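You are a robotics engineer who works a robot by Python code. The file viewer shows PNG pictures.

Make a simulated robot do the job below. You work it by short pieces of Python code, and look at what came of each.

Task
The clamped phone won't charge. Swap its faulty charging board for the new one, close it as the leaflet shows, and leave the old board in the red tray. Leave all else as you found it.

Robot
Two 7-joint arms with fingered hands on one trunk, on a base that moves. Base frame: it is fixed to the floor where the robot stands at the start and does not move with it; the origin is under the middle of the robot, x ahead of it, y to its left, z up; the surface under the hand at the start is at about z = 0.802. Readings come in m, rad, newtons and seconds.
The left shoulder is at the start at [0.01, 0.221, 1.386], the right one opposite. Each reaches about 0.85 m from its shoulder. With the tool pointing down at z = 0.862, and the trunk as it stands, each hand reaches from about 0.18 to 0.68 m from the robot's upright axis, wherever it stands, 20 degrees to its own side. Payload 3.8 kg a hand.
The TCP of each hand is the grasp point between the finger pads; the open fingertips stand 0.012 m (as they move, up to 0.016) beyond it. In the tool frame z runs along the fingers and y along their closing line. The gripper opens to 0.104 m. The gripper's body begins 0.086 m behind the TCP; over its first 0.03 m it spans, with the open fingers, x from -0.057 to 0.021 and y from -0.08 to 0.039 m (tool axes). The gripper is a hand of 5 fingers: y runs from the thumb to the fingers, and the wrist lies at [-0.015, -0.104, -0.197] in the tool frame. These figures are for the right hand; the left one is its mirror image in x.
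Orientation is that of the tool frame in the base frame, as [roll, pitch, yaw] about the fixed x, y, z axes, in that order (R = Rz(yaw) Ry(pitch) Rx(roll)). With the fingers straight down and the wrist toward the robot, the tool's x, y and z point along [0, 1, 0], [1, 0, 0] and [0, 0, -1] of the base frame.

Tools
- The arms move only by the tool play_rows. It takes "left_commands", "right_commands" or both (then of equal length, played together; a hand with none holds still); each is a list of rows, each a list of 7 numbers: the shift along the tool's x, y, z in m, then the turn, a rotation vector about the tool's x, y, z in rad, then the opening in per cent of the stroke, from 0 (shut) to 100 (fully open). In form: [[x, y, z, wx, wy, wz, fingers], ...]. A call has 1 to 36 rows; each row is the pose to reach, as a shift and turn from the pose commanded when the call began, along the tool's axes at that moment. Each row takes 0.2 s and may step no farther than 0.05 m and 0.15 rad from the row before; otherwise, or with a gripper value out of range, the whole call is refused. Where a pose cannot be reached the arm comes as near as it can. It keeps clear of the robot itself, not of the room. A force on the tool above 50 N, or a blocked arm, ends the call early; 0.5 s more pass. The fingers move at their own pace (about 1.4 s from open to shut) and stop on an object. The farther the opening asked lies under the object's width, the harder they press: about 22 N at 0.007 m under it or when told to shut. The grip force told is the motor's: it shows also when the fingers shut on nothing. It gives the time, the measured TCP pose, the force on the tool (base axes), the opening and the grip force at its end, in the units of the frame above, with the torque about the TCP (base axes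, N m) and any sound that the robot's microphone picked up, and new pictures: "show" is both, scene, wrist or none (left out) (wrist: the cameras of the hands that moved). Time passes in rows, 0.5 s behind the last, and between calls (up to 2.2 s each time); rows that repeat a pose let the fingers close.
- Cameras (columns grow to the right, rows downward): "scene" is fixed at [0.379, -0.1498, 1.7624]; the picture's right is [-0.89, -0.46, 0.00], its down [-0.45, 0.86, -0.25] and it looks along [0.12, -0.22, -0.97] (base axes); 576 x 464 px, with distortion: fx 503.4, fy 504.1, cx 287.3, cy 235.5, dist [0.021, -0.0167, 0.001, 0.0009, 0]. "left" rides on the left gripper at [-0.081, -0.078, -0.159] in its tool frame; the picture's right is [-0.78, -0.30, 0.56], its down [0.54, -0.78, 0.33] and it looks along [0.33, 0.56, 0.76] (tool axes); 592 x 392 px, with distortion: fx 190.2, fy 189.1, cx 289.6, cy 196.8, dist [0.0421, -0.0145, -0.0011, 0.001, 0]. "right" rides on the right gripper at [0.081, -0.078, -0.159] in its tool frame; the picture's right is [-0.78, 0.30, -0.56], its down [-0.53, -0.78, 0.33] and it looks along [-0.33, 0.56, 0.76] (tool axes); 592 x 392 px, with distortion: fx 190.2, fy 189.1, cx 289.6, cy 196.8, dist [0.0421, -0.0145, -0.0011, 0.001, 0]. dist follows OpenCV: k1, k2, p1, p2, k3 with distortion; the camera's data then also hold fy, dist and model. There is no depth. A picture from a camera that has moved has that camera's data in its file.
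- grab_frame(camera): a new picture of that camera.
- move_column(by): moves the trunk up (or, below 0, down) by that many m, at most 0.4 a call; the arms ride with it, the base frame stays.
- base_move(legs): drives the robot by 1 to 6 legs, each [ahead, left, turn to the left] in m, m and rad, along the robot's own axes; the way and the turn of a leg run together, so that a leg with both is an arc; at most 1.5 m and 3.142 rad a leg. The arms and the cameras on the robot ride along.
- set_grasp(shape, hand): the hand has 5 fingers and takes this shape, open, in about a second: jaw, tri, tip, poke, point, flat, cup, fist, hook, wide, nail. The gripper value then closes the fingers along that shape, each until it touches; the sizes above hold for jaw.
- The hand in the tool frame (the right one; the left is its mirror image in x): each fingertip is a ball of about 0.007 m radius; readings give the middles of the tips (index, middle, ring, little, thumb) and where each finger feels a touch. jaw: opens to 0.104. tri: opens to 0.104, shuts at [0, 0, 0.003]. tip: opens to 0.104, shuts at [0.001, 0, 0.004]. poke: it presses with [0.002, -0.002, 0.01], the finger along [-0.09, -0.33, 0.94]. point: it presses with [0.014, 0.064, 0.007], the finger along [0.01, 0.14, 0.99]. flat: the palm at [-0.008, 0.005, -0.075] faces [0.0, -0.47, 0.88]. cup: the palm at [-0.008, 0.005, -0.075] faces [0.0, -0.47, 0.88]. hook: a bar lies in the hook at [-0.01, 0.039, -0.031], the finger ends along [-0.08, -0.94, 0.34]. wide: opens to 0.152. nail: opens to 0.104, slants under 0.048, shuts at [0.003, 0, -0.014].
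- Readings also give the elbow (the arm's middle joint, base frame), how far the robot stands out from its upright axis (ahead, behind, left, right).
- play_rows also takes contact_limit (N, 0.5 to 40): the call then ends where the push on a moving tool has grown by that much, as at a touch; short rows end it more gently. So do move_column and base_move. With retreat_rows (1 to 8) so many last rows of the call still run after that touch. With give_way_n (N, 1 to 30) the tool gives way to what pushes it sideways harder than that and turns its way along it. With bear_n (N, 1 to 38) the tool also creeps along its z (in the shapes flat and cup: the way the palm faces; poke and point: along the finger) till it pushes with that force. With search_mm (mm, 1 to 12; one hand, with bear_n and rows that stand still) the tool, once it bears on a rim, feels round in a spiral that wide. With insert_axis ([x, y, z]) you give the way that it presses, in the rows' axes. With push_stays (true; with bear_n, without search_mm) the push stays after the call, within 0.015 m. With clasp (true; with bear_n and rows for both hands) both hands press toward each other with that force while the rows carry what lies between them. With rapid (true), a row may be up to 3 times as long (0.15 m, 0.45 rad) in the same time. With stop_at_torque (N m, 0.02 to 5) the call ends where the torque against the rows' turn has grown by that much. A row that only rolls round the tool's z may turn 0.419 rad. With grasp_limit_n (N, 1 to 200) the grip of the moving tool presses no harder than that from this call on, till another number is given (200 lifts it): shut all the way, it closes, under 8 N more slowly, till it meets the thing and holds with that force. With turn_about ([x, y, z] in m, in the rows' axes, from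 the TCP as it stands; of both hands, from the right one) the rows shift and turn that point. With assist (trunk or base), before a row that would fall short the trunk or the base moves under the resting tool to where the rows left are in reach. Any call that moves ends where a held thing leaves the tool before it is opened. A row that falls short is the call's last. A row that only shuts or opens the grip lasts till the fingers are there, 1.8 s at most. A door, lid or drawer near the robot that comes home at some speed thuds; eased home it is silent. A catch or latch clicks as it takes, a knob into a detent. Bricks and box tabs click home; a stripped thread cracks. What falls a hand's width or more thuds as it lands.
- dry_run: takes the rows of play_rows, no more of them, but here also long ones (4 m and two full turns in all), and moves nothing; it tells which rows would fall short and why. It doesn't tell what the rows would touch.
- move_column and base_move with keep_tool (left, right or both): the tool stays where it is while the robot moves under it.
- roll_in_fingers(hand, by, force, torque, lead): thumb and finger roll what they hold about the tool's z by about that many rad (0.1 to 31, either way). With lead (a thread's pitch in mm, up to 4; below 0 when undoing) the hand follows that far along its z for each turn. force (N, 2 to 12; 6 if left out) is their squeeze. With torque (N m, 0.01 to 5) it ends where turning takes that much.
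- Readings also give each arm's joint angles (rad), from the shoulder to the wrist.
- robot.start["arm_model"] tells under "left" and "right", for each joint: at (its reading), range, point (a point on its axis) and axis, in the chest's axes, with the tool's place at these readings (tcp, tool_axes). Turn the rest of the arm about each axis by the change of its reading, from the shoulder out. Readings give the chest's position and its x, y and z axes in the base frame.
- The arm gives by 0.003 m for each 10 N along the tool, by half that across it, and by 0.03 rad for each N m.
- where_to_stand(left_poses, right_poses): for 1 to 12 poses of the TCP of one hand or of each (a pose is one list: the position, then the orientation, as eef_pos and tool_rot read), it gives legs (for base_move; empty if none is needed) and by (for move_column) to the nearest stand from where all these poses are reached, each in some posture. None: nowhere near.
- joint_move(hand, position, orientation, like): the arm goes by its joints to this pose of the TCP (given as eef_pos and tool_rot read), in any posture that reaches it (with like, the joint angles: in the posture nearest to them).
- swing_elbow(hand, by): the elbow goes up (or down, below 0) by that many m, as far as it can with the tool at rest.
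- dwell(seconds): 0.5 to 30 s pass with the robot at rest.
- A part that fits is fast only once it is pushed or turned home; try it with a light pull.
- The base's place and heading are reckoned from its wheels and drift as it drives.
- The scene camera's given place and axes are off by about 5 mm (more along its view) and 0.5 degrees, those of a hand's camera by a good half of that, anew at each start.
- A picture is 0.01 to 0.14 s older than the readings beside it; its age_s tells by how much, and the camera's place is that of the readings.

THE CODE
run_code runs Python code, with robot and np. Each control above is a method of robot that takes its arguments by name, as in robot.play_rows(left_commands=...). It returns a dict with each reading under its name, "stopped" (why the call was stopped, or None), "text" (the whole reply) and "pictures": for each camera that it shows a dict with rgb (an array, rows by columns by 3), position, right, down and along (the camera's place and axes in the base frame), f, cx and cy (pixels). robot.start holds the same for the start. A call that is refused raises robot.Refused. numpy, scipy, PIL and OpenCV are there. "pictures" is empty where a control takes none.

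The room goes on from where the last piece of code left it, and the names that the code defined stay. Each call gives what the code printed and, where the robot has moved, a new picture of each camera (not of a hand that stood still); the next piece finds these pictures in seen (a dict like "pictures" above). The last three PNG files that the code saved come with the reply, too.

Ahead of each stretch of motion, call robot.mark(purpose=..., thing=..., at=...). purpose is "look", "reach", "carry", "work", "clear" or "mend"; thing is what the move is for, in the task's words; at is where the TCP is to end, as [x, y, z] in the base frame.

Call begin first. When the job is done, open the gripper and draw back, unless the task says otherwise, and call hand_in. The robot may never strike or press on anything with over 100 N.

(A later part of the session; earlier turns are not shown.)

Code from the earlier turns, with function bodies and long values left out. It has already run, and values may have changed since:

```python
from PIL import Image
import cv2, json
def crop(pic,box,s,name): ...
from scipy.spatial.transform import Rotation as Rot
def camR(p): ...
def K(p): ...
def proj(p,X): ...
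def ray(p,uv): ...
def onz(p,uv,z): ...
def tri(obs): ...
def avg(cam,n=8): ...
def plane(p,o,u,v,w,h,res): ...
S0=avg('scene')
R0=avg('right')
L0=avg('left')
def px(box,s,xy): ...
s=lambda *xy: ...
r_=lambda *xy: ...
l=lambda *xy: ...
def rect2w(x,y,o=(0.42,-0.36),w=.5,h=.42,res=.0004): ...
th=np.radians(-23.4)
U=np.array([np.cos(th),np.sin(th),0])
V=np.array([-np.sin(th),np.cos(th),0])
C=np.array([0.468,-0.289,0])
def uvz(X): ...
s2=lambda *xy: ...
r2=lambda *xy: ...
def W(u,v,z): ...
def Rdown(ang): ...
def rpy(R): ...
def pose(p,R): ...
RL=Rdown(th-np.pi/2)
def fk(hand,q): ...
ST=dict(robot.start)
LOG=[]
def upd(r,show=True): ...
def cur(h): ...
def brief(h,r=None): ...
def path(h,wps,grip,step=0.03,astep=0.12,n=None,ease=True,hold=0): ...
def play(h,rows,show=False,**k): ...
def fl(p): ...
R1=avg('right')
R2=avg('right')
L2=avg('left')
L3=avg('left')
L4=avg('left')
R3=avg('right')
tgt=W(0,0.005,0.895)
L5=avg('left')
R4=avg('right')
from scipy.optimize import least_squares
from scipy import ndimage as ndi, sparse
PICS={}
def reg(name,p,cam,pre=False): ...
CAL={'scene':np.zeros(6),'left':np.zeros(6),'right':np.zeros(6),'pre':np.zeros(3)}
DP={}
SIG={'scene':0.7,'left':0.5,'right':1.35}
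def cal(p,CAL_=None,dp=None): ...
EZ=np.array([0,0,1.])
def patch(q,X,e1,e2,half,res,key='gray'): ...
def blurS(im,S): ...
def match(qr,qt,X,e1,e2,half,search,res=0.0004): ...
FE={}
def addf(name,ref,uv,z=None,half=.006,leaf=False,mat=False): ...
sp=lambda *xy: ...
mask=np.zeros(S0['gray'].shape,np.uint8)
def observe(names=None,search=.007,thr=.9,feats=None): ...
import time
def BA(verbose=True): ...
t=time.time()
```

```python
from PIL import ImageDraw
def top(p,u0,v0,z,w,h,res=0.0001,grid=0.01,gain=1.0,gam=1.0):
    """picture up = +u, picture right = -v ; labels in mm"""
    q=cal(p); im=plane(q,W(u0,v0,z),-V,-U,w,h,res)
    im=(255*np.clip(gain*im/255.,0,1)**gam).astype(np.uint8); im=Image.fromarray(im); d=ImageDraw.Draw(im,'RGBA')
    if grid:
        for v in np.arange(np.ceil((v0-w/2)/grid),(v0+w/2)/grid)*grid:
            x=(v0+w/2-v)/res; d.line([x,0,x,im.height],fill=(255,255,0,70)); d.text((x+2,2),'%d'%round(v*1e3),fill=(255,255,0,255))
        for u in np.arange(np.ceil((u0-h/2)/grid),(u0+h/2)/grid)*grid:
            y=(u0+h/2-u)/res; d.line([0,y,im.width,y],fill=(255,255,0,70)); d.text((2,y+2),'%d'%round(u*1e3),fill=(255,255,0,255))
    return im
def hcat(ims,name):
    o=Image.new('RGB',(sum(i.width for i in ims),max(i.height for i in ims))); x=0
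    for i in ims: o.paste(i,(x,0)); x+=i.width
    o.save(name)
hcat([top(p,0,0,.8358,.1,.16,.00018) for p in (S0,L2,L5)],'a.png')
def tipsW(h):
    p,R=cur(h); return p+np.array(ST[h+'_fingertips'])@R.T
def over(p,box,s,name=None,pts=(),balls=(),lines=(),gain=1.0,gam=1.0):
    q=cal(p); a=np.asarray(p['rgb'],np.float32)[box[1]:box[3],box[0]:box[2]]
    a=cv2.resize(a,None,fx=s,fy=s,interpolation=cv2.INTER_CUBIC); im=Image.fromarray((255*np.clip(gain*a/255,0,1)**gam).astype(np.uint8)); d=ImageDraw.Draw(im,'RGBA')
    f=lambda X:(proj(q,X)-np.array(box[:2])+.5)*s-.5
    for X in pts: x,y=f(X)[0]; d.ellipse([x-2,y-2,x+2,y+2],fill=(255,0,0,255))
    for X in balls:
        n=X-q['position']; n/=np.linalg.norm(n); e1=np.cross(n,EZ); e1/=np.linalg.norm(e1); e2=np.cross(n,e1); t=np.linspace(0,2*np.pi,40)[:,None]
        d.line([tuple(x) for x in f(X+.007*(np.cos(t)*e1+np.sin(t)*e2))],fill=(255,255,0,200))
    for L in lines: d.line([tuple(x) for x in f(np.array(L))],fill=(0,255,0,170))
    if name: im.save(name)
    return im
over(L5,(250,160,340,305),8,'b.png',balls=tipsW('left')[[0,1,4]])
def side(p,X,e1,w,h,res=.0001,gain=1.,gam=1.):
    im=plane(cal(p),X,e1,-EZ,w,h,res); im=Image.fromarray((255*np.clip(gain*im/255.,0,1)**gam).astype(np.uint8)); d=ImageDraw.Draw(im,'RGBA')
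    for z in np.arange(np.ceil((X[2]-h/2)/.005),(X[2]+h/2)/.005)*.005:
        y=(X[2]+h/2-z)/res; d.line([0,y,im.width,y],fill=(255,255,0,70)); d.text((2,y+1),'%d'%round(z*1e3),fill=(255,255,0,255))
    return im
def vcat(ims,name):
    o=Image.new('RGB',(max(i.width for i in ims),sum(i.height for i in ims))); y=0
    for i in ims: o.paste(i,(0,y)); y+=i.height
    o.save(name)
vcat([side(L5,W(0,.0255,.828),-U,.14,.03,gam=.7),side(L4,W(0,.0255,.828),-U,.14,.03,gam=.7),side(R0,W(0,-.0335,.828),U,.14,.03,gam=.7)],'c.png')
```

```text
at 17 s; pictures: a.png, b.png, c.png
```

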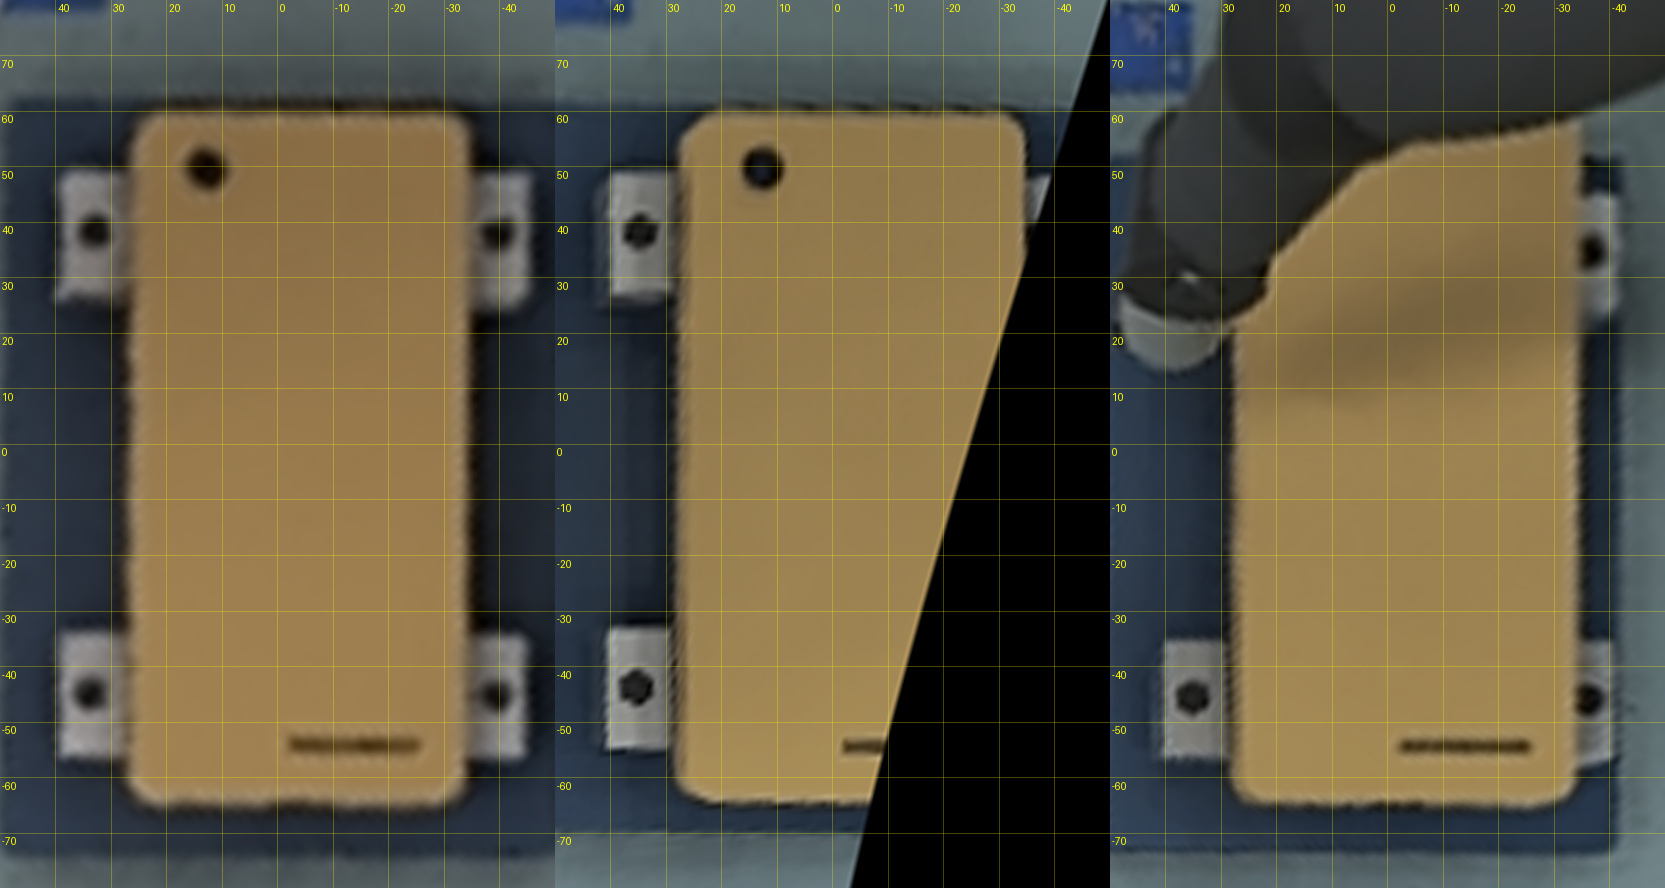

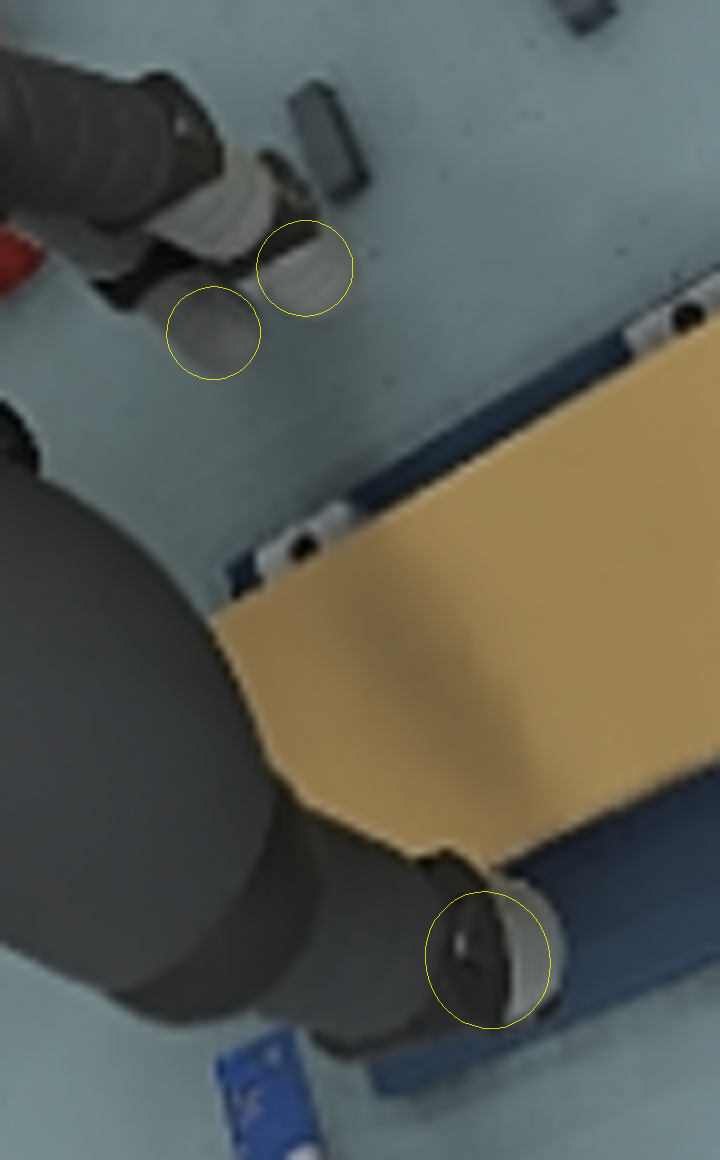

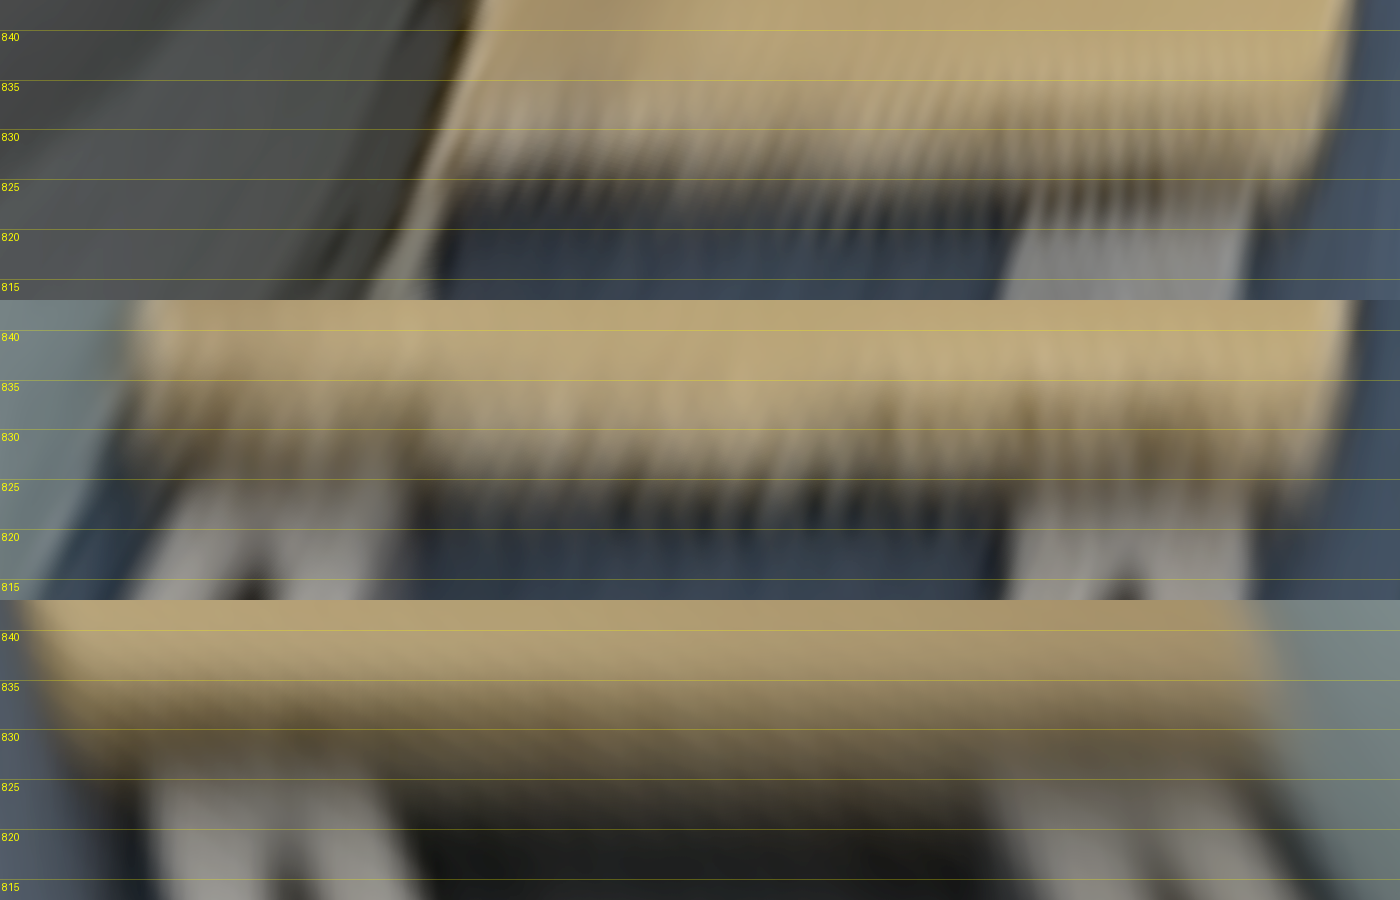

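```python
PYAW=np.radians(-0.4)
RLp=Rdown(th-np.pi/2+PYAW); RRp=Rdown(th+PYAW)
tgt=W(-.0022,-.0038,0.8372)
robot.mark(purpose='reach',thing='back cover of the phone',at=fl(tgt))
r=play('left',path('left',[(W(-.0022,-.003,.86),RLp),(tgt,RLp)],(80,70),step=.015))
print(ST['left_fingertips'],uvz(tipsW('left'))*1e3)
L6=reg('L6',avg('left'),'left'); R5=reg('R5',avg('right'),'right')
over(L6,(230,150,400,310),6,'a.png',balls=tipsW('left')[[0,1,4]])
over(R5,(10,90,200,250),6,'b.png',balls=tipsW('left')[[0,1,4]])
```

```text
left uvz [-0.0024 -0.0017  0.838 ] yaw -90.43 z-axis(u,v) 0.0020 0.0026 F [-0.4, 0.5, -0.1] w 0.0752 gf 0.0 elbow [-0.0972  0.414   1.0467] stop None
[[-0.0088, 0.044, 0.0039], [0.0097, 0.0433, 0.004], [0.0249, -0.0069, -0.0551], [0.0368, -0.0074, -0.063], [0.0, -0.0442, 0.0027]] [[-11.5489 -45.6241 833.9683]
 [  6.956  -45.0643 833.9072]
 [ 22.4171   4.8663 893.1674]
 [ 34.3046   5.2556 901.0924]
 [ -2.0824  42.5032 835.4146]]
at 19 s; pictures: scene, left, a.png, b.png
```

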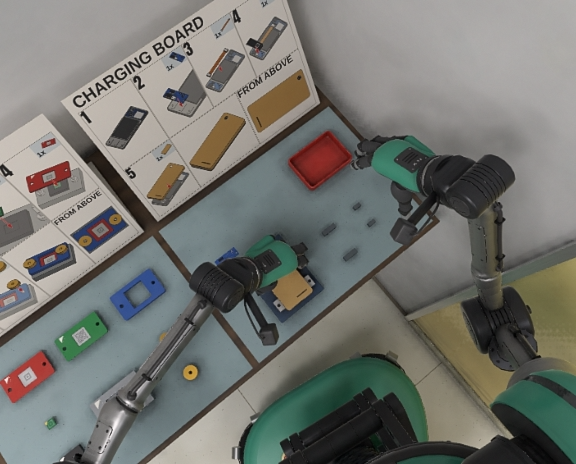

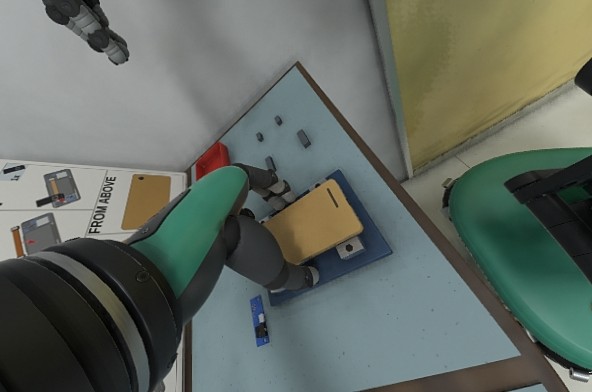

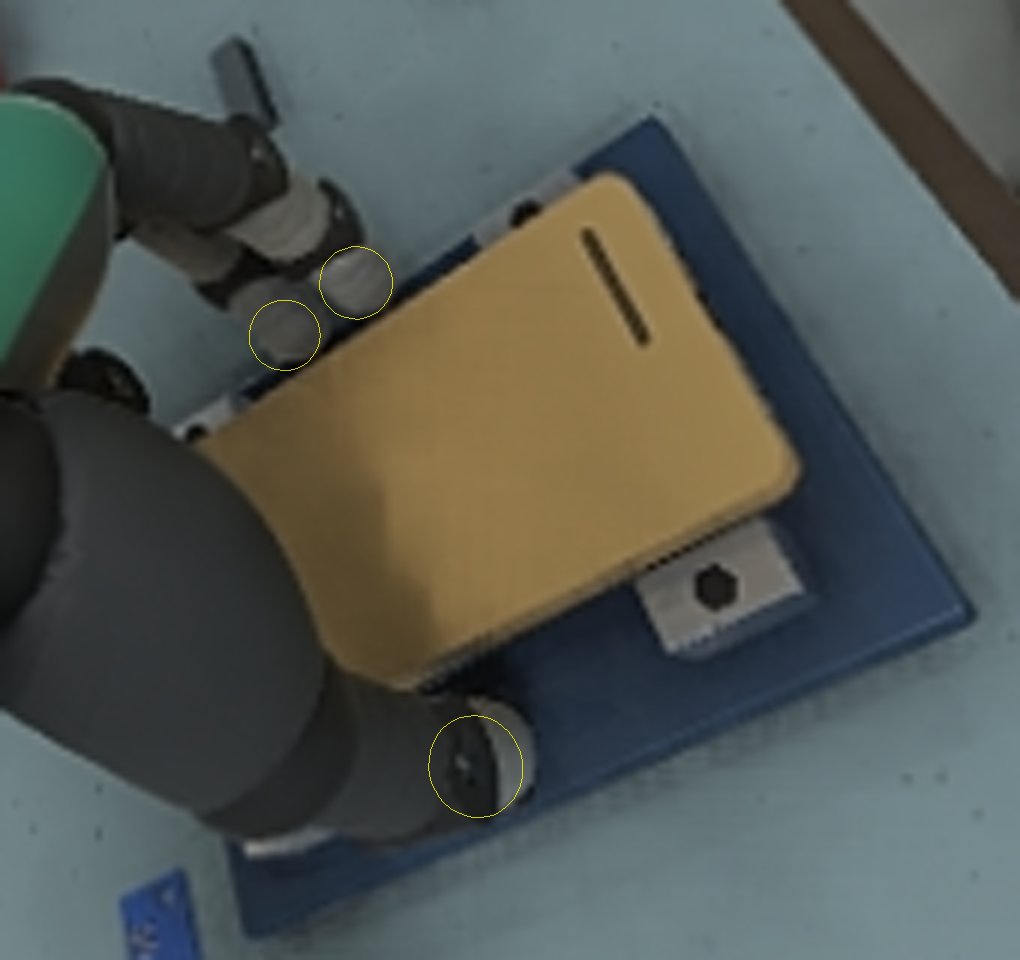

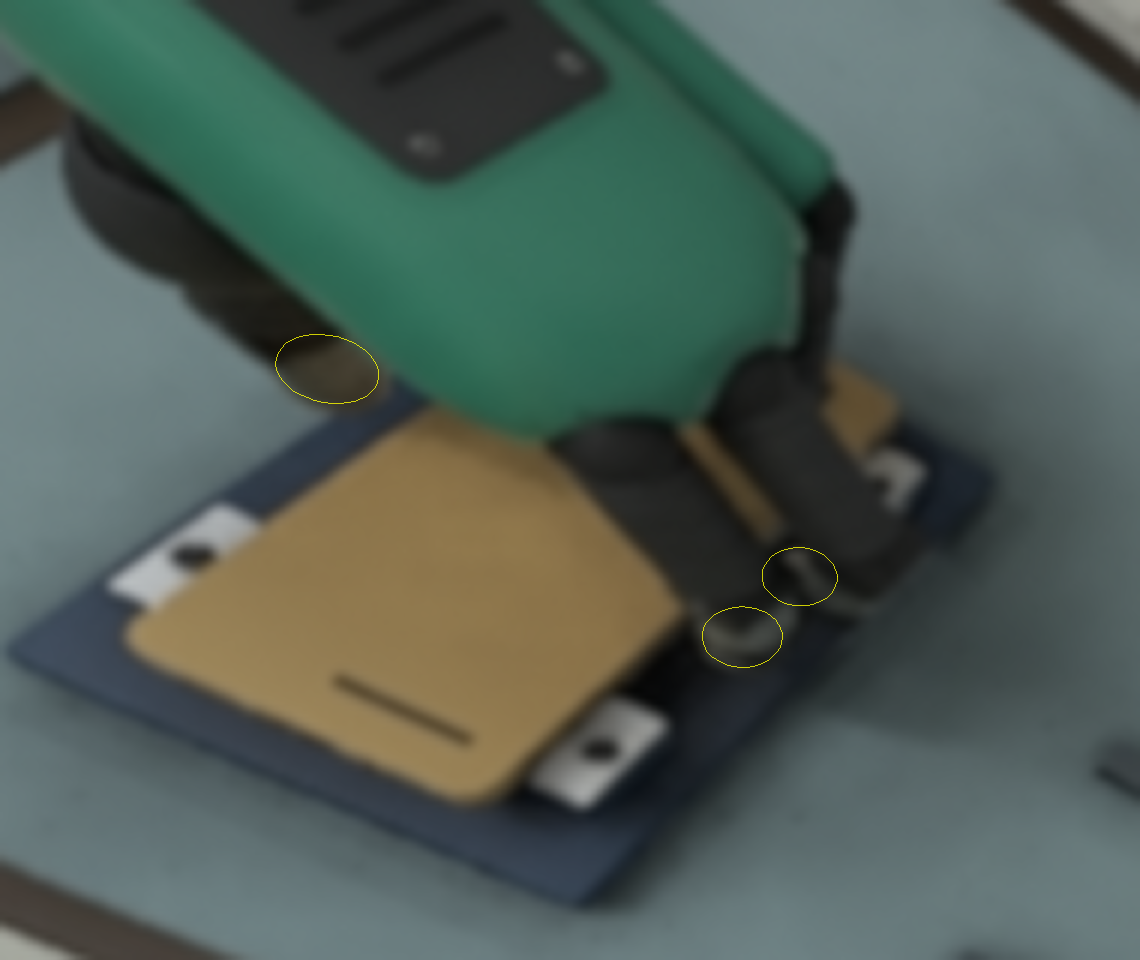

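```python
r=robot.grab_frame(camera='left'); print(r.keys()); print(r.get('text'))
p,R=cur('left'); print(p+R@np.array([-0.081,-0.078,-0.159]),L6['position'], R.T@(L6['position']-p), camR(L6)@R)
for lg in LOG[-6:]: print(lg['clock'],lg['left_eef_pos'],lg['left_tool_rot'])
print(L5['position'],L4['position'],L3['position'])
```

```text
dict_keys(['stopped', 'text', 'taken', 'pictures'])
taken
[ 0.4221 -0.1858  0.997 ] [ 0.4219 -0.1867  0.9977] [-0.0808 -0.0771 -0.1597] [[-0.7773 -0.2953  0.5555]
 [ 0.5337 -0.7772  0.3336]
 [ 0.3333  0.5557  0.7615]]
6.8 [0.5643, -0.0735, 1.0502] [3.139, 0.0, 1.583]
10.9 [0.4971, -0.2204, 0.9906] [-3.137, 0.001, -0.409]
14.8 [0.4986, -0.2213, 0.99] [-3.138, -0.001, -0.408]
15.7 [0.4984, -0.2208, 0.9884] [-3.138, -0.001, -0.408]
17.4 [0.4679, -0.2854, 0.8964] [3.137, 0.0, -0.409]
19.1 [0.4651, -0.2896, 0.838] [-3.139, -0.002, -0.416]
[ 0.4257 -0.1809  1.056 ] [ 0.4547 -0.1172  1.1497] [ 0.4545 -0.1182  1.1501]
at 19 s; pictures: none, as the robot has not moved
```

```python
MT={}
for h in('left','right'):
    p0=np.array(robot.start[h+'_eef_pos']); R0_=Rot.from_euler('xyz',robot.start[h+'_tool_rot']).as_matrix(); q=robot.start['pictures'][h]
    print(h,R0_.T@(q['position']-p0),camR(q)@R0_)
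    MT[h]=(R0_.T@(q['position']-p0),camR(q)@R0_)
def orth(R): a,_,b=np.linalg.svd(R); return a@b
# left and right mounts are mirror images: average them
Mx=np.diag([-1,1,1.]); mp=(MT['left'][0]+Mx@MT['right'][0])/2; mR=orth((MT['left'][1]+Mx@MT['right'][1]@Mx)/2)
MT={'left':(mp,mR),'right':(Mx@mp,Mx@mR@Mx)}; print(MT)
def toolof(p,vis=True):
    h=p['cam']; R=orth(camR(p)); pos=p['position']; dp=DP.get(p.get('name')) if vis else None
    Rt=R.T@MT[h][1]; pt=pos-Rt@MT[h][0]
    if dp is not None:
        Z=Rot.from_rotvec(dp[3:]).as_matrix(); cp=pos+R.T@CAL[h][:3]; pt=cp+dp[:3]+Z@(pt-cp); Rt=Z@Rt
    return pt,Rt
def showtool(p):
    for vis in(False,True):
        pt,R=toolof(p,vis); print(p['name'],'vis' if vis else 'raw',uvz(pt)[0]*1e3,'yaw %.2f'%np.degrees(np.arctan2(R[:,1]@V,R[:,1]@U)),'z(u,v) %.4f %.4f'%(R[:,2]@U,R[:,2]@V))
# specks
def specks(name,region,nmax=40,pre='sp'):
    p=PICS[name]; g=p['gray']; d=cv2.GaussianBlur(g,(0,0),2.0)-cv2.GaussianBlur(g,(0,0),.6)
    rgb=p['rgb']; matm=((rgb[...,1]-rgb[...,0]>8)&(abs(rgb[...,2]-rgb[...,1])<14)&(g>70)).astype(np.uint8); matm=cv2.erode(matm,np.ones((15,15),np.uint8))
    mx=(d==ndi.maximum_filter(d,9))&(matm>0)&(d>2.0); ys,xs=np.nonzero(mx); o=np.argsort(-d[ys,xs]); n=0
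    for i in o:
        X=uvz(onz(cal(p),(xs[i],ys[i]),.802))[0]
        if region(X) and n<nmax and all(np.linalg.norm(uvz(f['X'])[0]-X)>.004 for f in FE.values()):
            addf('%s%s_%d'%(pre,name,n),name,(float(xs[i]),float(ys[i])),.802,half=.004,mat=True); n+=1
    return n
print(specks('L6',lambda X:-.1<X[0]<.2 and -.3<X[1]<.12))
new=[k for k in FE if k.startswith('sp')]
observe(['L6','R5'],search=.003); observe([n for n in PICS if n[0]=='L'],search=.002,thr=.8,feats=new)
print([len(FE[k]['obs']) for k in new])
BA(); showtool(L5); showtool(L6)
```

```text
left [-0.0814 -0.0781 -0.1594] [[-0.7761 -0.2955  0.5571]
 [ 0.5342 -0.7777  0.3317]
 [ 0.3352  0.555   0.7613]]
right [ 0.0791 -0.0778 -0.1602] [[-0.7769  0.2976 -0.5548]
 [-0.5348 -0.7769  0.3324]
 [-0.3321  0.5549  0.7626]]
{'left': (array([-0.0802, -0.078 , -0.1598]), array([[-0.7765, -0.2965,  0.556 ],
       [ 0.5345, -0.7772,  0.332 ],
       [ 0.3337,  0.555 ,  0.762 ]])), 'right': (array([ 0.0802, -0.078 , -0.1598]), array([[-0.7765,  0.2965, -0.556 ],
       [-0.5345, -0.7772,  0.332 ],
       [-0.3337,  0.555 ,  0.762 ]]))}
40
[6, 5, 6, 3, 5, 5, 5, 4, 6, 5, 6, 6, 5, 5, 1, 6, 2, 1, 6, 2, 6, 2, 4, 6, 4, 3, 6, 4, 4, 3, 4, 1, 1, 2, 6, 4, 2, 1, 7, 2]
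scene [-0.9941  2.0719 -5.7645 -3.8631 -5.6838 -1.3858] +- [1.01 1.32 1.4  1.31 1.15 1.78]
left [ 0.9209 -0.5351 -3.5896 -2.5567  4.2466  2.673 ] +- [0.57 0.4  0.73 1.16 0.8  1.43]
right [-0.8312  3.398   1.6287  2.5314 -2.8586 -1.5305] +- [0.73 0.55 0.8  1.26 0.96 1.45]
pre [0.4813 2.7894 3.0541] +- [0.24 0.26 0.56]
S0 43 med px 0.07 [0. 0. 0. 0. 0. 0.]
R0 38 med px 0.09 [-0.01 -0.06  0.08 -0.01 -1.84 -0.58]
L0 40 med px 0.12 [-0.19 -0.13 -0.07 -0.08  0.49 -0.28]
R1 36 med px 0.05 [ 0.2   0.19  0.4   0.15 -0.39  0.67]
R2 37 med px 0.06 [-0.51  0.05  0.18  1.38  0.33  0.19]
L2 34 med px 0.09 [ 0.19  0.12 -0.28  0.18 -0.14  0.06]
L3 42 med px 0.14 [ 0.32  0.41  0.05  0.54 -0.39  0.52]
L4 47 med px 0.12 [-0.28 -0.34  0.32 -0.66  1.07  0.03]
R3 35 med px 0.04 [ 0.07 -0.26 -0.18  0.02  0.06  0.48]
L5 45 med px 0.09 [-0.45  0.01  0.16  0.2   0.05  0.03]
R4 30 med px 0.04 [ 0.15  0.04 -0.24 -0.34  0.83 -0.43]
L6 44 med px 0.07 [ 0.42 -0.07 -0.16 -0.49 -0.46 -0.32]
R5 39 med px 0.04 [ 0.11  0.02 -0.25 -0.55  0.87 -0.41]
UL [ 39.9399  32.2167 827.1414] [0.32 0.29 0.93] 8
LR [-44.7142 -41.0081 825.3666] [0.4  0.33 1.06] 5
LL [-44.4259  33.0352 826.3205] [0.27 0.25 0.92] 13
lens [ 49.5901  12.473  835.6052] [0.35 0.31 0.92] 9
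slotL [-54.5031  -4.0853 835.7924] [0.32 0.29 0.92] 11
slotR [-54.6383 -24.0776 835.8642] [0.35 0.31 0.92] 11
nbR [ 94.3449  33.3332 801.9248] [0.38 0.35 0.93] 9
nbL [ 95.8425  70.6417 802.8888] [0.35 0.34 0.93] 9
m1 [-101.727   126.3328  802.0516] [0.23 0.23 0.95] 6
m2 [-101.7641 -315.2051  801.526 ] [0.82 0.68 0.95] 11
m3 [218.9529 122.5237 801.9517] [0.47 0.53 0.93] 10
m4 [221.6887 140.1134 801.6348] [0.47 0.54 0.93] 10
m5 [-99.6664 142.9012 801.9274] [0.24 0.23 0.96] 6
m6 [ 216.1877 -315.4072  802.0459] [0.99 0.8  0.95] 3
L5 raw [ -1.9985   3.4614 896.4674] yaw -89.99 z(u,v) -0.0031 -0.0060
L5 vis [ -2.4369   3.3189 896.6087] yaw -89.99 z(u,v) -0.0033 -0.0059
L6 raw [ -3.0714  -2.7638 837.9239] yaw -90.40 z(u,v) 0.0010 0.0013
L6 vis [ -2.5848  -2.7275 837.8402] yaw -90.41 z(u,v) 0.0016 0.0010
at 19 s; pictures: none, as the robot has not moved
```

```python
mp=np.array([-0.081,-0.078,-0.1593]); MT={'left':(mp,mR),'right':(Mx@mp,Mx@mR@Mx)}
def D(u,v,z): return (u*U+v*V+z*EZ)*1e-3
def rel(h,steps,R=None):
    """steps: (du,dv,dz [mm], grip[, dyaw deg])"""
    R=cur(h)[1] if R is None else R; rows=[]
    for s_ in steps:
        w=R.T@(EZ*np.radians(s_[4])) if len(s_)>4 else np.zeros(3)
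        rows.append([float(x) for x in list(R.T@D(*s_[:3]))+list(w)+[s_[3]]])
    return rows
robot.mark(purpose='reach',thing='back cover of the phone',at=fl(W(-.0024,-.0039,.8368)))
r=play('left',rel('left',[(-.5,-1.2,-1.5,66),(-.5,-1.2,-1.5,48),(-.5,-1.2,-1.5,48),(-.5,-1.2,-1.5,48)]),True)
print(uvz(tipsW('left'))*1e3)
L7=reg('L7',avg('left'),'left'); R6=reg('R6',avg('right'),'right')
over(L7,(230,150,400,310),6,'a.png',balls=tipsW('left')[[0,1,4]])
```

```text
clock: 21.2
left_eef_pos: [0.4642, -0.292, 0.8367]
left_tool_rot: [-3.139, -0.002, -0.416]
left_wrist_force: [-0.1, -0.8, 0.4]
left_mean force: [-0.44, -1.07, -0.01]
left_moment: [0.01, -0.01, 0.0]
left_grip_width: 0.0533
left_gripper_force: 11.6
left_shape: tri
left_fingertips: [[-0.0088, 0.0351, 0.0037], [0.0083, 0.0356, 0.004], [0.0244, -0.0072, -0.0634], [0.0356, -0.0073, -0.0687], [0.0004, -0.0351, 0.003]]
left_touch: [[-0.0096, 0.0294, 0.0038], [0.0077, 0.0307, 0.004], -, -, [0.0, -0.0303, 0.0026]]
left_joint angles: [1.23, 0.545, -1.384, 1.737, 1.365, -0.955, -0.333]
left_elbow: [0.5404, 0.1267, 1.0442]
right_eef_pos: [0.3721, -0.4691, 0.9984]
right_tool_rot: [3.139, -0.005, 1.174]
right_wrist_force: [-0.4, 0.1, -0.7]
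right_mean force: [-0.24, 0.38, 0.0]
right_moment: [-0.04, -0.01, 0.01]
right_grip_width: 0.1038
right_gripper_force: 0.1
right_shape: jaw
right_fingertips: [[0.0059, 0.0583, 0.0027], [-0.0109, 0.0587, 0.0047], [-0.0279, 0.0596, 0.0003], [-0.0424, 0.0565, -0.0192], [0.0002, -0.0587, 0.0016]]
right_joint angles: [0.543, 0.312, 0.086, 2.26, 0.475, -2.005, 0.068]
right_elbow: [0.1022, -0.379, 0.917]
left joints allow a turn about the tool's z of: [2.618, -3.142]
trunk travel left (down, up): [-0.237, 0.22]
robot x, y, heading: [0.1138, -0.0153, -0.561]
stands out: [0.538, 0.377, 0.415, 0.376]
chest position: [0.1201, -0.0198, 1.164]
chest axes: [[0.8388, -0.5292, -0.1276], [0.5336, 0.8457, 0.0003], [0.1078, -0.0683, 0.9918]]
left uvz [-0.0023 -0.0043  0.8367] yaw -90.43 z-axis(u,v) 0.0020 0.0026 F [-0.1, -0.8, 0.4] w 0.0533 gf 11.6 elbow [-0.0986  0.4103  1.0442] stop None
[[-11.3546 -39.2849 832.8914]
 [  5.7417 -39.914  832.6243]
 [ 22.0298   2.5887 900.1671]
 [ 33.2195   2.59   905.4898]
 [ -1.6237  30.8411 833.7918]]
at 21 s; pictures: scene, left, a.png
```

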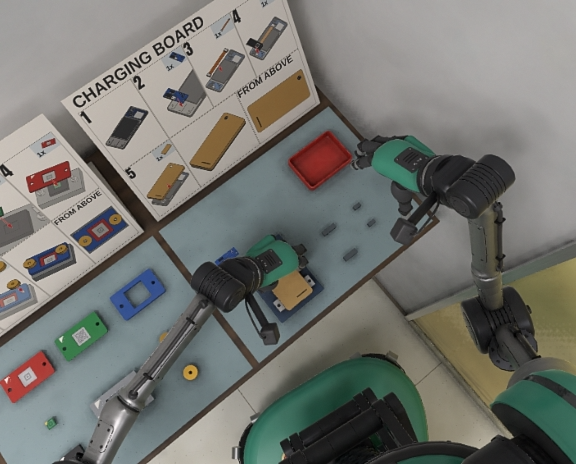

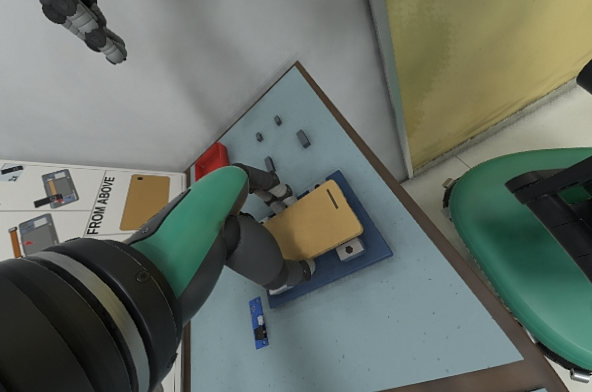

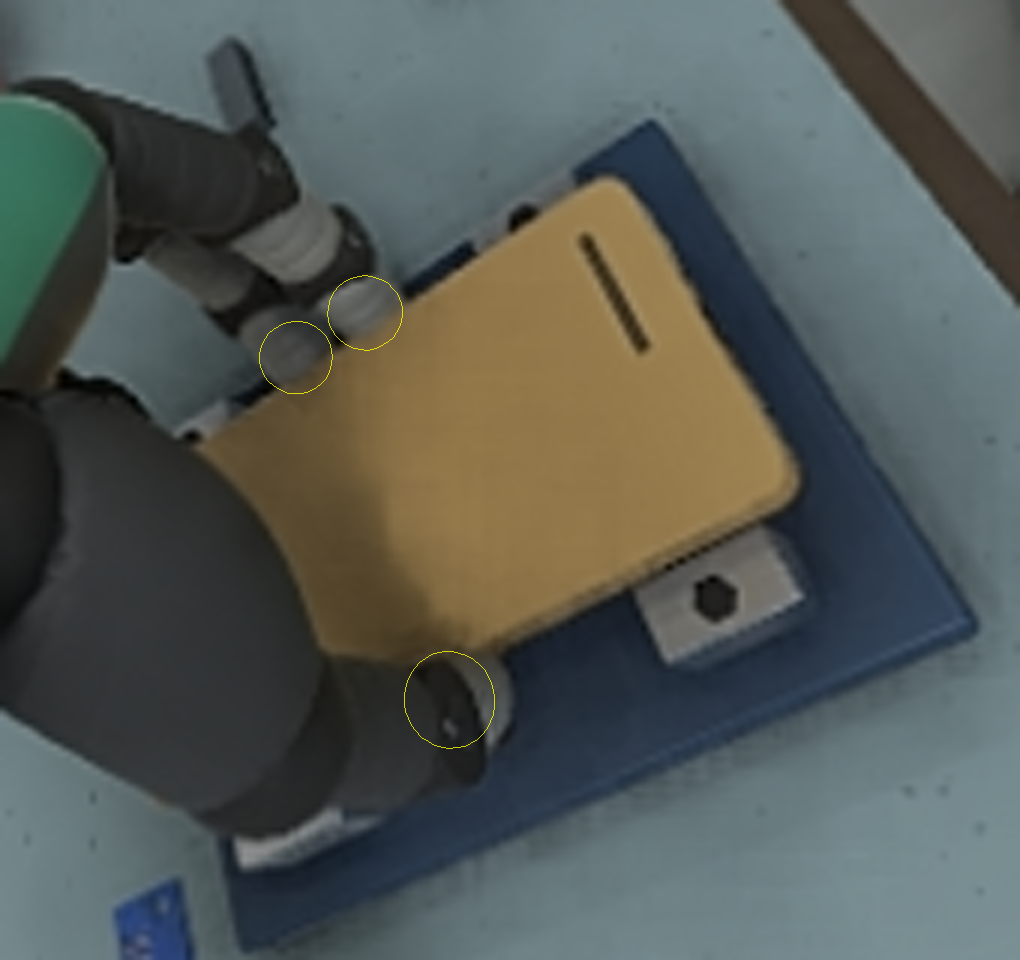

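```python
robot.mark(purpose='work',thing='back cover: pull it off the phone',at=fl(W(-.0024,-.0039,.845)))
r=play('left',rel('left',[(0,0,0,25),(0,0,0,25)]+[(0,0,z,25) for z in (1,2,3,4,5,6.5,8)]),True,contact_limit=22)
print(uvz(tipsW('left'))*1e3)
L8=reg('L8',avg('left'),'left'); R7=reg('R7',avg('right'),'right')
over(L8,(230,150,400,310),6,'a.png')
over(R7,(10,90,200,250),6,'b.png')
```

```text
clock: 23.4
left_eef_pos: [0.466, -0.292, 0.8438]
left_tool_rot: [-3.139, -0.002, -0.416]
left_wrist_force: [-0.1, 0.4, 0.1]
left_moment: [-0.01, 0.0, -0.01]
left_grip_width: 0.0505
left_gripper_force: 22.0
left_shape: tri
left_fingertips: [[-0.0092, 0.0343, 0.0042], [0.0082, 0.0345, 0.0043], [0.0245, -0.0043, -0.0666], [0.0369, -0.0061, -0.0714], [0.0004, -0.0351, 0.003]]
left_touch: [[-0.0092, 0.0299, 0.0043], [0.0081, 0.0302, 0.0043], -, -, [0.0003, -0.0301, 0.0035]]
left_joint angles: [1.241, 0.546, -1.375, 1.744, 1.374, -0.969, -0.328]
left_elbow: [0.5417, 0.127, 1.0486]
right_eef_pos: [0.3721, -0.4688, 0.9984]
right_tool_rot: [3.139, -0.005, 1.174]
right_wrist_force: [0.7, -0.2, -0.1]
right_moment: [0.03, 0.0, -0.02]
right_grip_width: 0.1038
right_gripper_force: 0.0
right_shape: jaw
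right_fingertips: [[0.0059, 0.0583, 0.0027], [-0.0109, 0.0587, 0.0047], [-0.0279, 0.0596, 0.0003], [-0.0424, 0.0565, -0.0192], [0.0002, -0.0587, 0.0016]]
right_joint angles: [0.543, 0.312, 0.086, 2.26, 0.475, -2.005, 0.066]
right_elbow: [0.104, -0.3799, 0.9169]
left joints allow a turn about the tool's z of: [2.618, -3.142]
trunk travel left (down, up): [-0.237, 0.22]
robot x, y, heading: [0.1138, -0.0153, -0.559]
stands out: [0.538, 0.377, 0.416, 0.375]
chest position: [0.1201, -0.0195, 1.164]
chest axes: [[0.8389, -0.5292, -0.1274], [0.5335, 0.8458, 0.0], [0.1078, -0.068, 0.9918]]
heard: pop
left uvz [-0.0006 -0.0035  0.8438] yaw -90.43 z-axis(u,v) 0.0020 0.0026 F [-0.1, 0.4, 0.1] w 0.0505 gf 22.0 elbow [-0.0976  0.4111  1.0486] stop None
[[-10.0956 -37.7658 839.4927]
 [  7.3026 -38.0976 839.427 ]
 [ 23.7533   0.3946 910.4598]
 [ 36.1569   2.088  915.2892]
 [  0.0283  31.556  840.8918]]
at 23 s; pictures: scene, left, a.png, b.png
```

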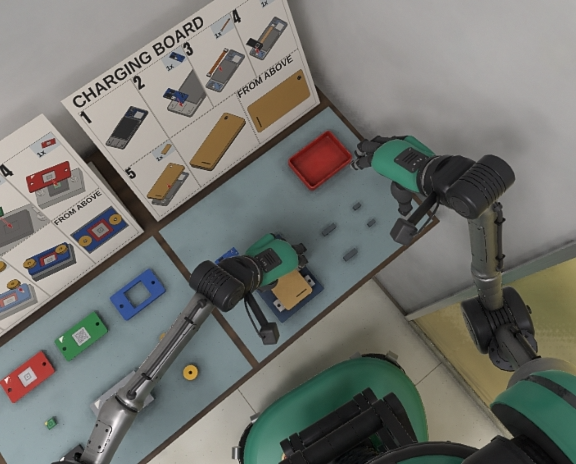

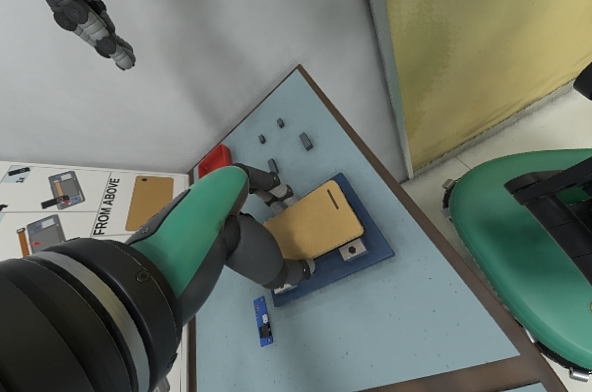

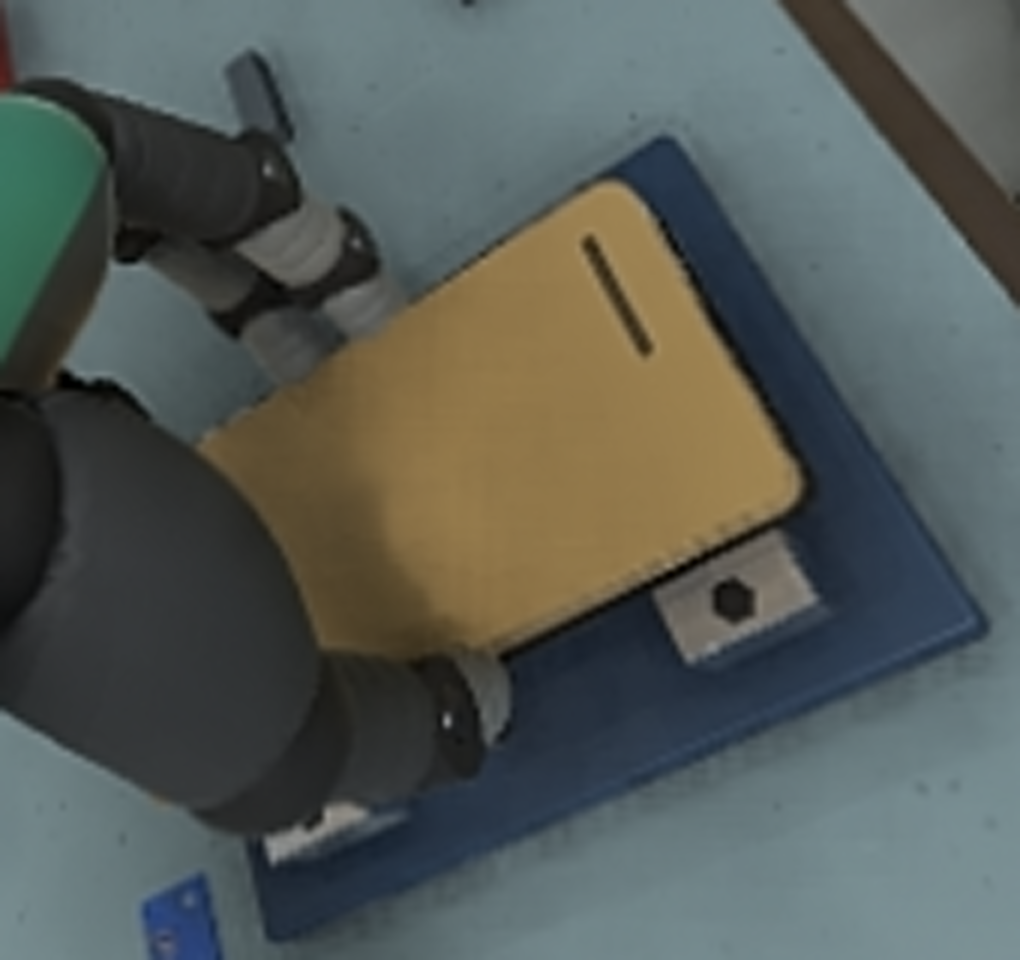

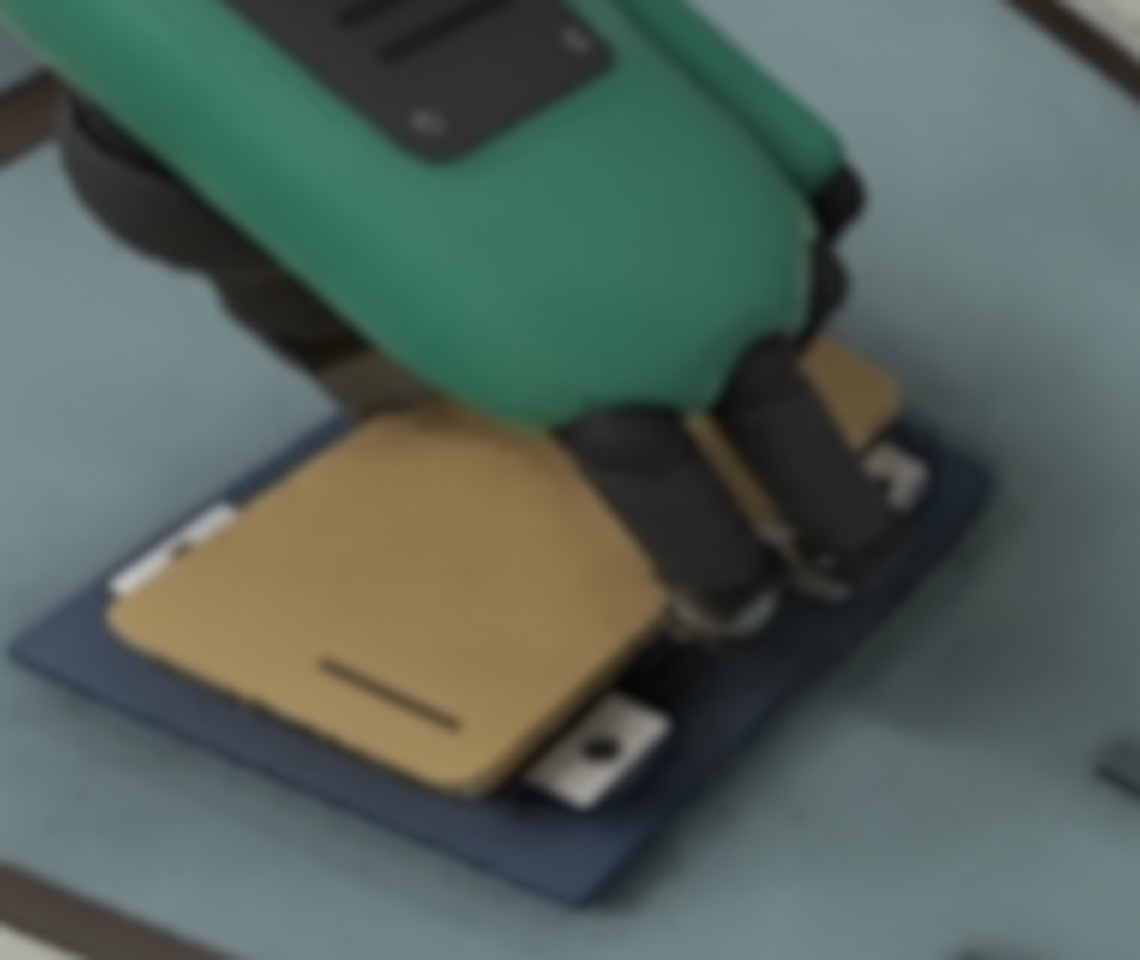

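```python
observe(['L7','L8'],search=.002,thr=.85,feats=[k for k in FE if k not in('slotL','slotR','lens')])
def PnP(p,feats=None,search=.002,thr=.85,doobs=True,skip=('slotL','slotR','lens')):
    n=p['name']
    if doobs: observe([n],search=search,thr=thr,feats=[k for k,f in FE.items() if k not in skip and len(f['obs'])>=3 and not f.get('gone')])
    ks=[k for k,f in FE.items() if n in f['obs'] and len(f['obs'])>=4]; X=np.array([FE[k]['X'] for k in ks]); uv=np.array([FE[k]['obs'][n] for k in ks])
    def res(d,det=False):
        e=(proj(cal(p,None,d),X)-uv)
        if det: return e
        e=e/.12; nr=np.linalg.norm(e,axis=1,keepdims=True)+1e-9
        return np.r_[(e*np.sqrt(4*np.log1p(nr**2/4))/nr).ravel(),d/np.r_[[.0005]*3,[.001]*3]]
    s_=least_squares(res,np.zeros(6),x_scale=1e-3); DP[n]=s_.x
    print(n,len(ks),'feats, med px %.2f'%np.median(np.linalg.norm(res(s_.x,True),axis=1)),np.round(s_.x*1e3,2)); showtool(p)
PnP(L7,doobs=False); PnP(L8,doobs=False)
for nm,z in (('a',.808),('b',.811)): hcat([top(p,-.015,-.17,z,.13,.11,.00024,gam=.8) for p in (S0,L5,R4)],nm+'.png')
```

```text
L7 46 feats, med px 0.15 [-0.04 -0.14  0.33  0.19  0.55 -0.29]
L7 raw [ -2.076   -4.2604 836.1464] yaw -90.40 z(u,v) 0.0028 0.0010
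L7 vis [ -2.1783  -4.4367 836.4357] yaw -90.42 z(u,v) 0.0022 0.0010
L8 39 feats, med px 0.10 [-0.55 -0.3   0.74 -1.83  0.6   1.12]
L8 raw [ -1.4348  -3.3567 843.1259] yaw -90.50 z(u,v) 0.0021 0.0031
L8 vis [ -1.6998  -4.0676 844.0338] yaw -90.44 z(u,v) 0.0023 0.0012
at 23 s; pictures: a.png, b.png
```

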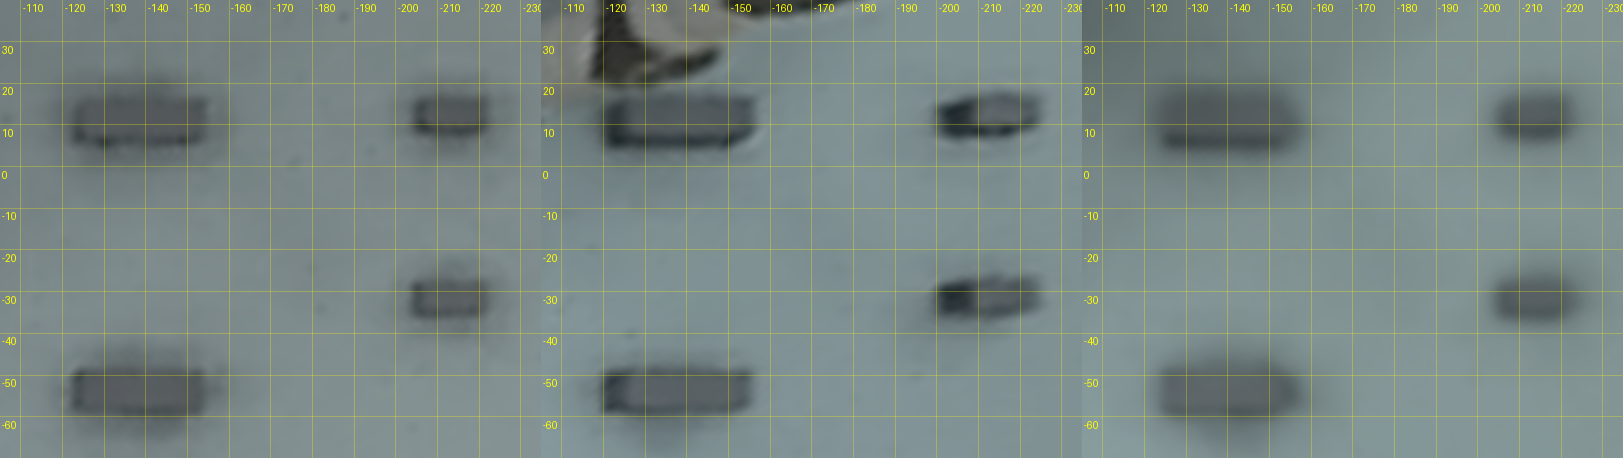

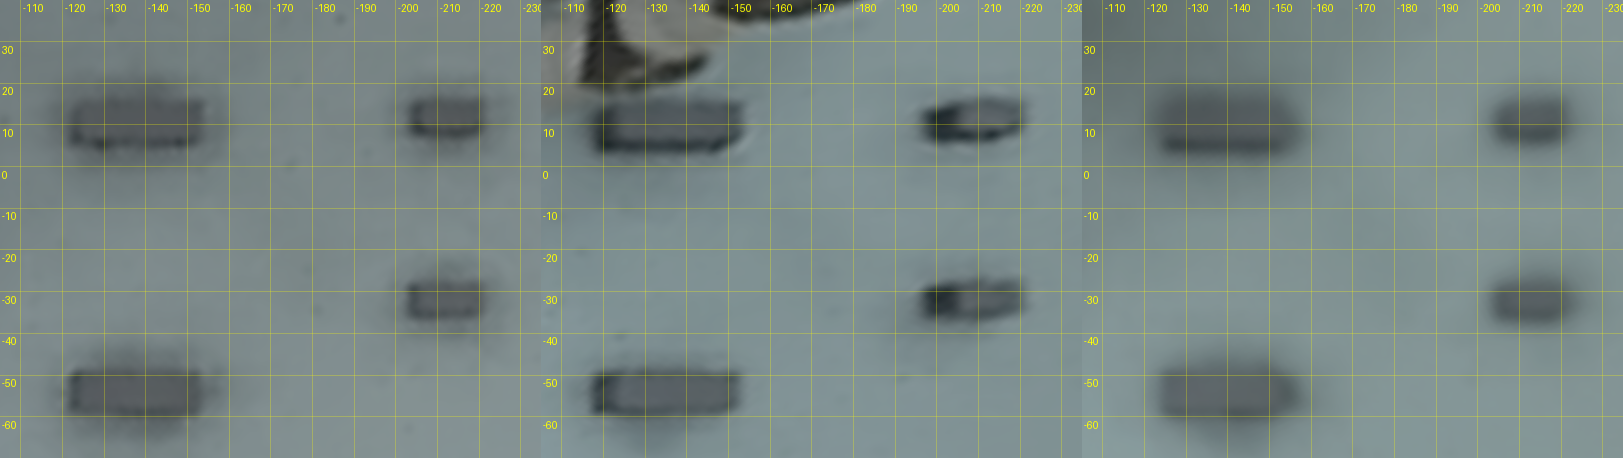

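```python
def setcur(h,p):
    pt,R=toolof(p); ST[h+'_eef_pos']=list(pt); ST[h+'_tool_rot']=list(rpy(R))
setcur('left',L8)
COV=dict(L7=toolof(L7),L8=toolof(L8))
tgt=W(-.021,-.1385,.821)
rows=path('left',[(W(-.002,-.008,.864),RLp),(W(-.012,-.07,.872),RLp),(W(-.021,-.134,.852),RLp),(tgt,RLp)],25,step=.02)
d=robot.dry_run(left_commands=rows); print(len(rows),d['text'])
if d['text'].startswith('every row'):
    robot.mark(purpose='carry',thing='back cover, onto its two rests',at=fl(W(-.021,-.1385,.812)))
    r=play('left',rows)
    L9=reg('L9',avg('left'),'left'); R8=reg('R8',avg('right'),'right'); PnP(L9)
    over(L9,(230,150,430,392),5,'a.png'); over(R8,(10,90,290,320),5,'b.png')
```

```text
12 every row is in reach
left fingertips at the last pose, as now bent (base frame): [[0.372, -0.435, 0.817], [0.388, -0.442, 0.817], [0.419, -0.414, 0.887], [0.431, -0.417, 0.892], [0.408, -0.375, 0.818]]
left uvz [-0.0219 -0.139   0.8209] yaw -90.55 z-axis(u,v) -0.0080 -0.0025 F [-0.1, -0.1, -1.0] w 0.0497 gf 22.3 elbow [-0.09    0.2838  1.0322] stop None
L9 2 feats, med px 0.07 [-1.01 -0.28  0.08 -0.14  0.72 -1.42]
L9 raw [ -21.78   -138.5244  820.4176] yaw -90.42 z(u,v) -0.0063 -0.0028
L9 vis [ -22.8109 -139.3626  820.4808] yaw -90.50 z(u,v) -0.0069 -0.0032
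at 26 s; pictures: scene, left, a.png, b.png
```

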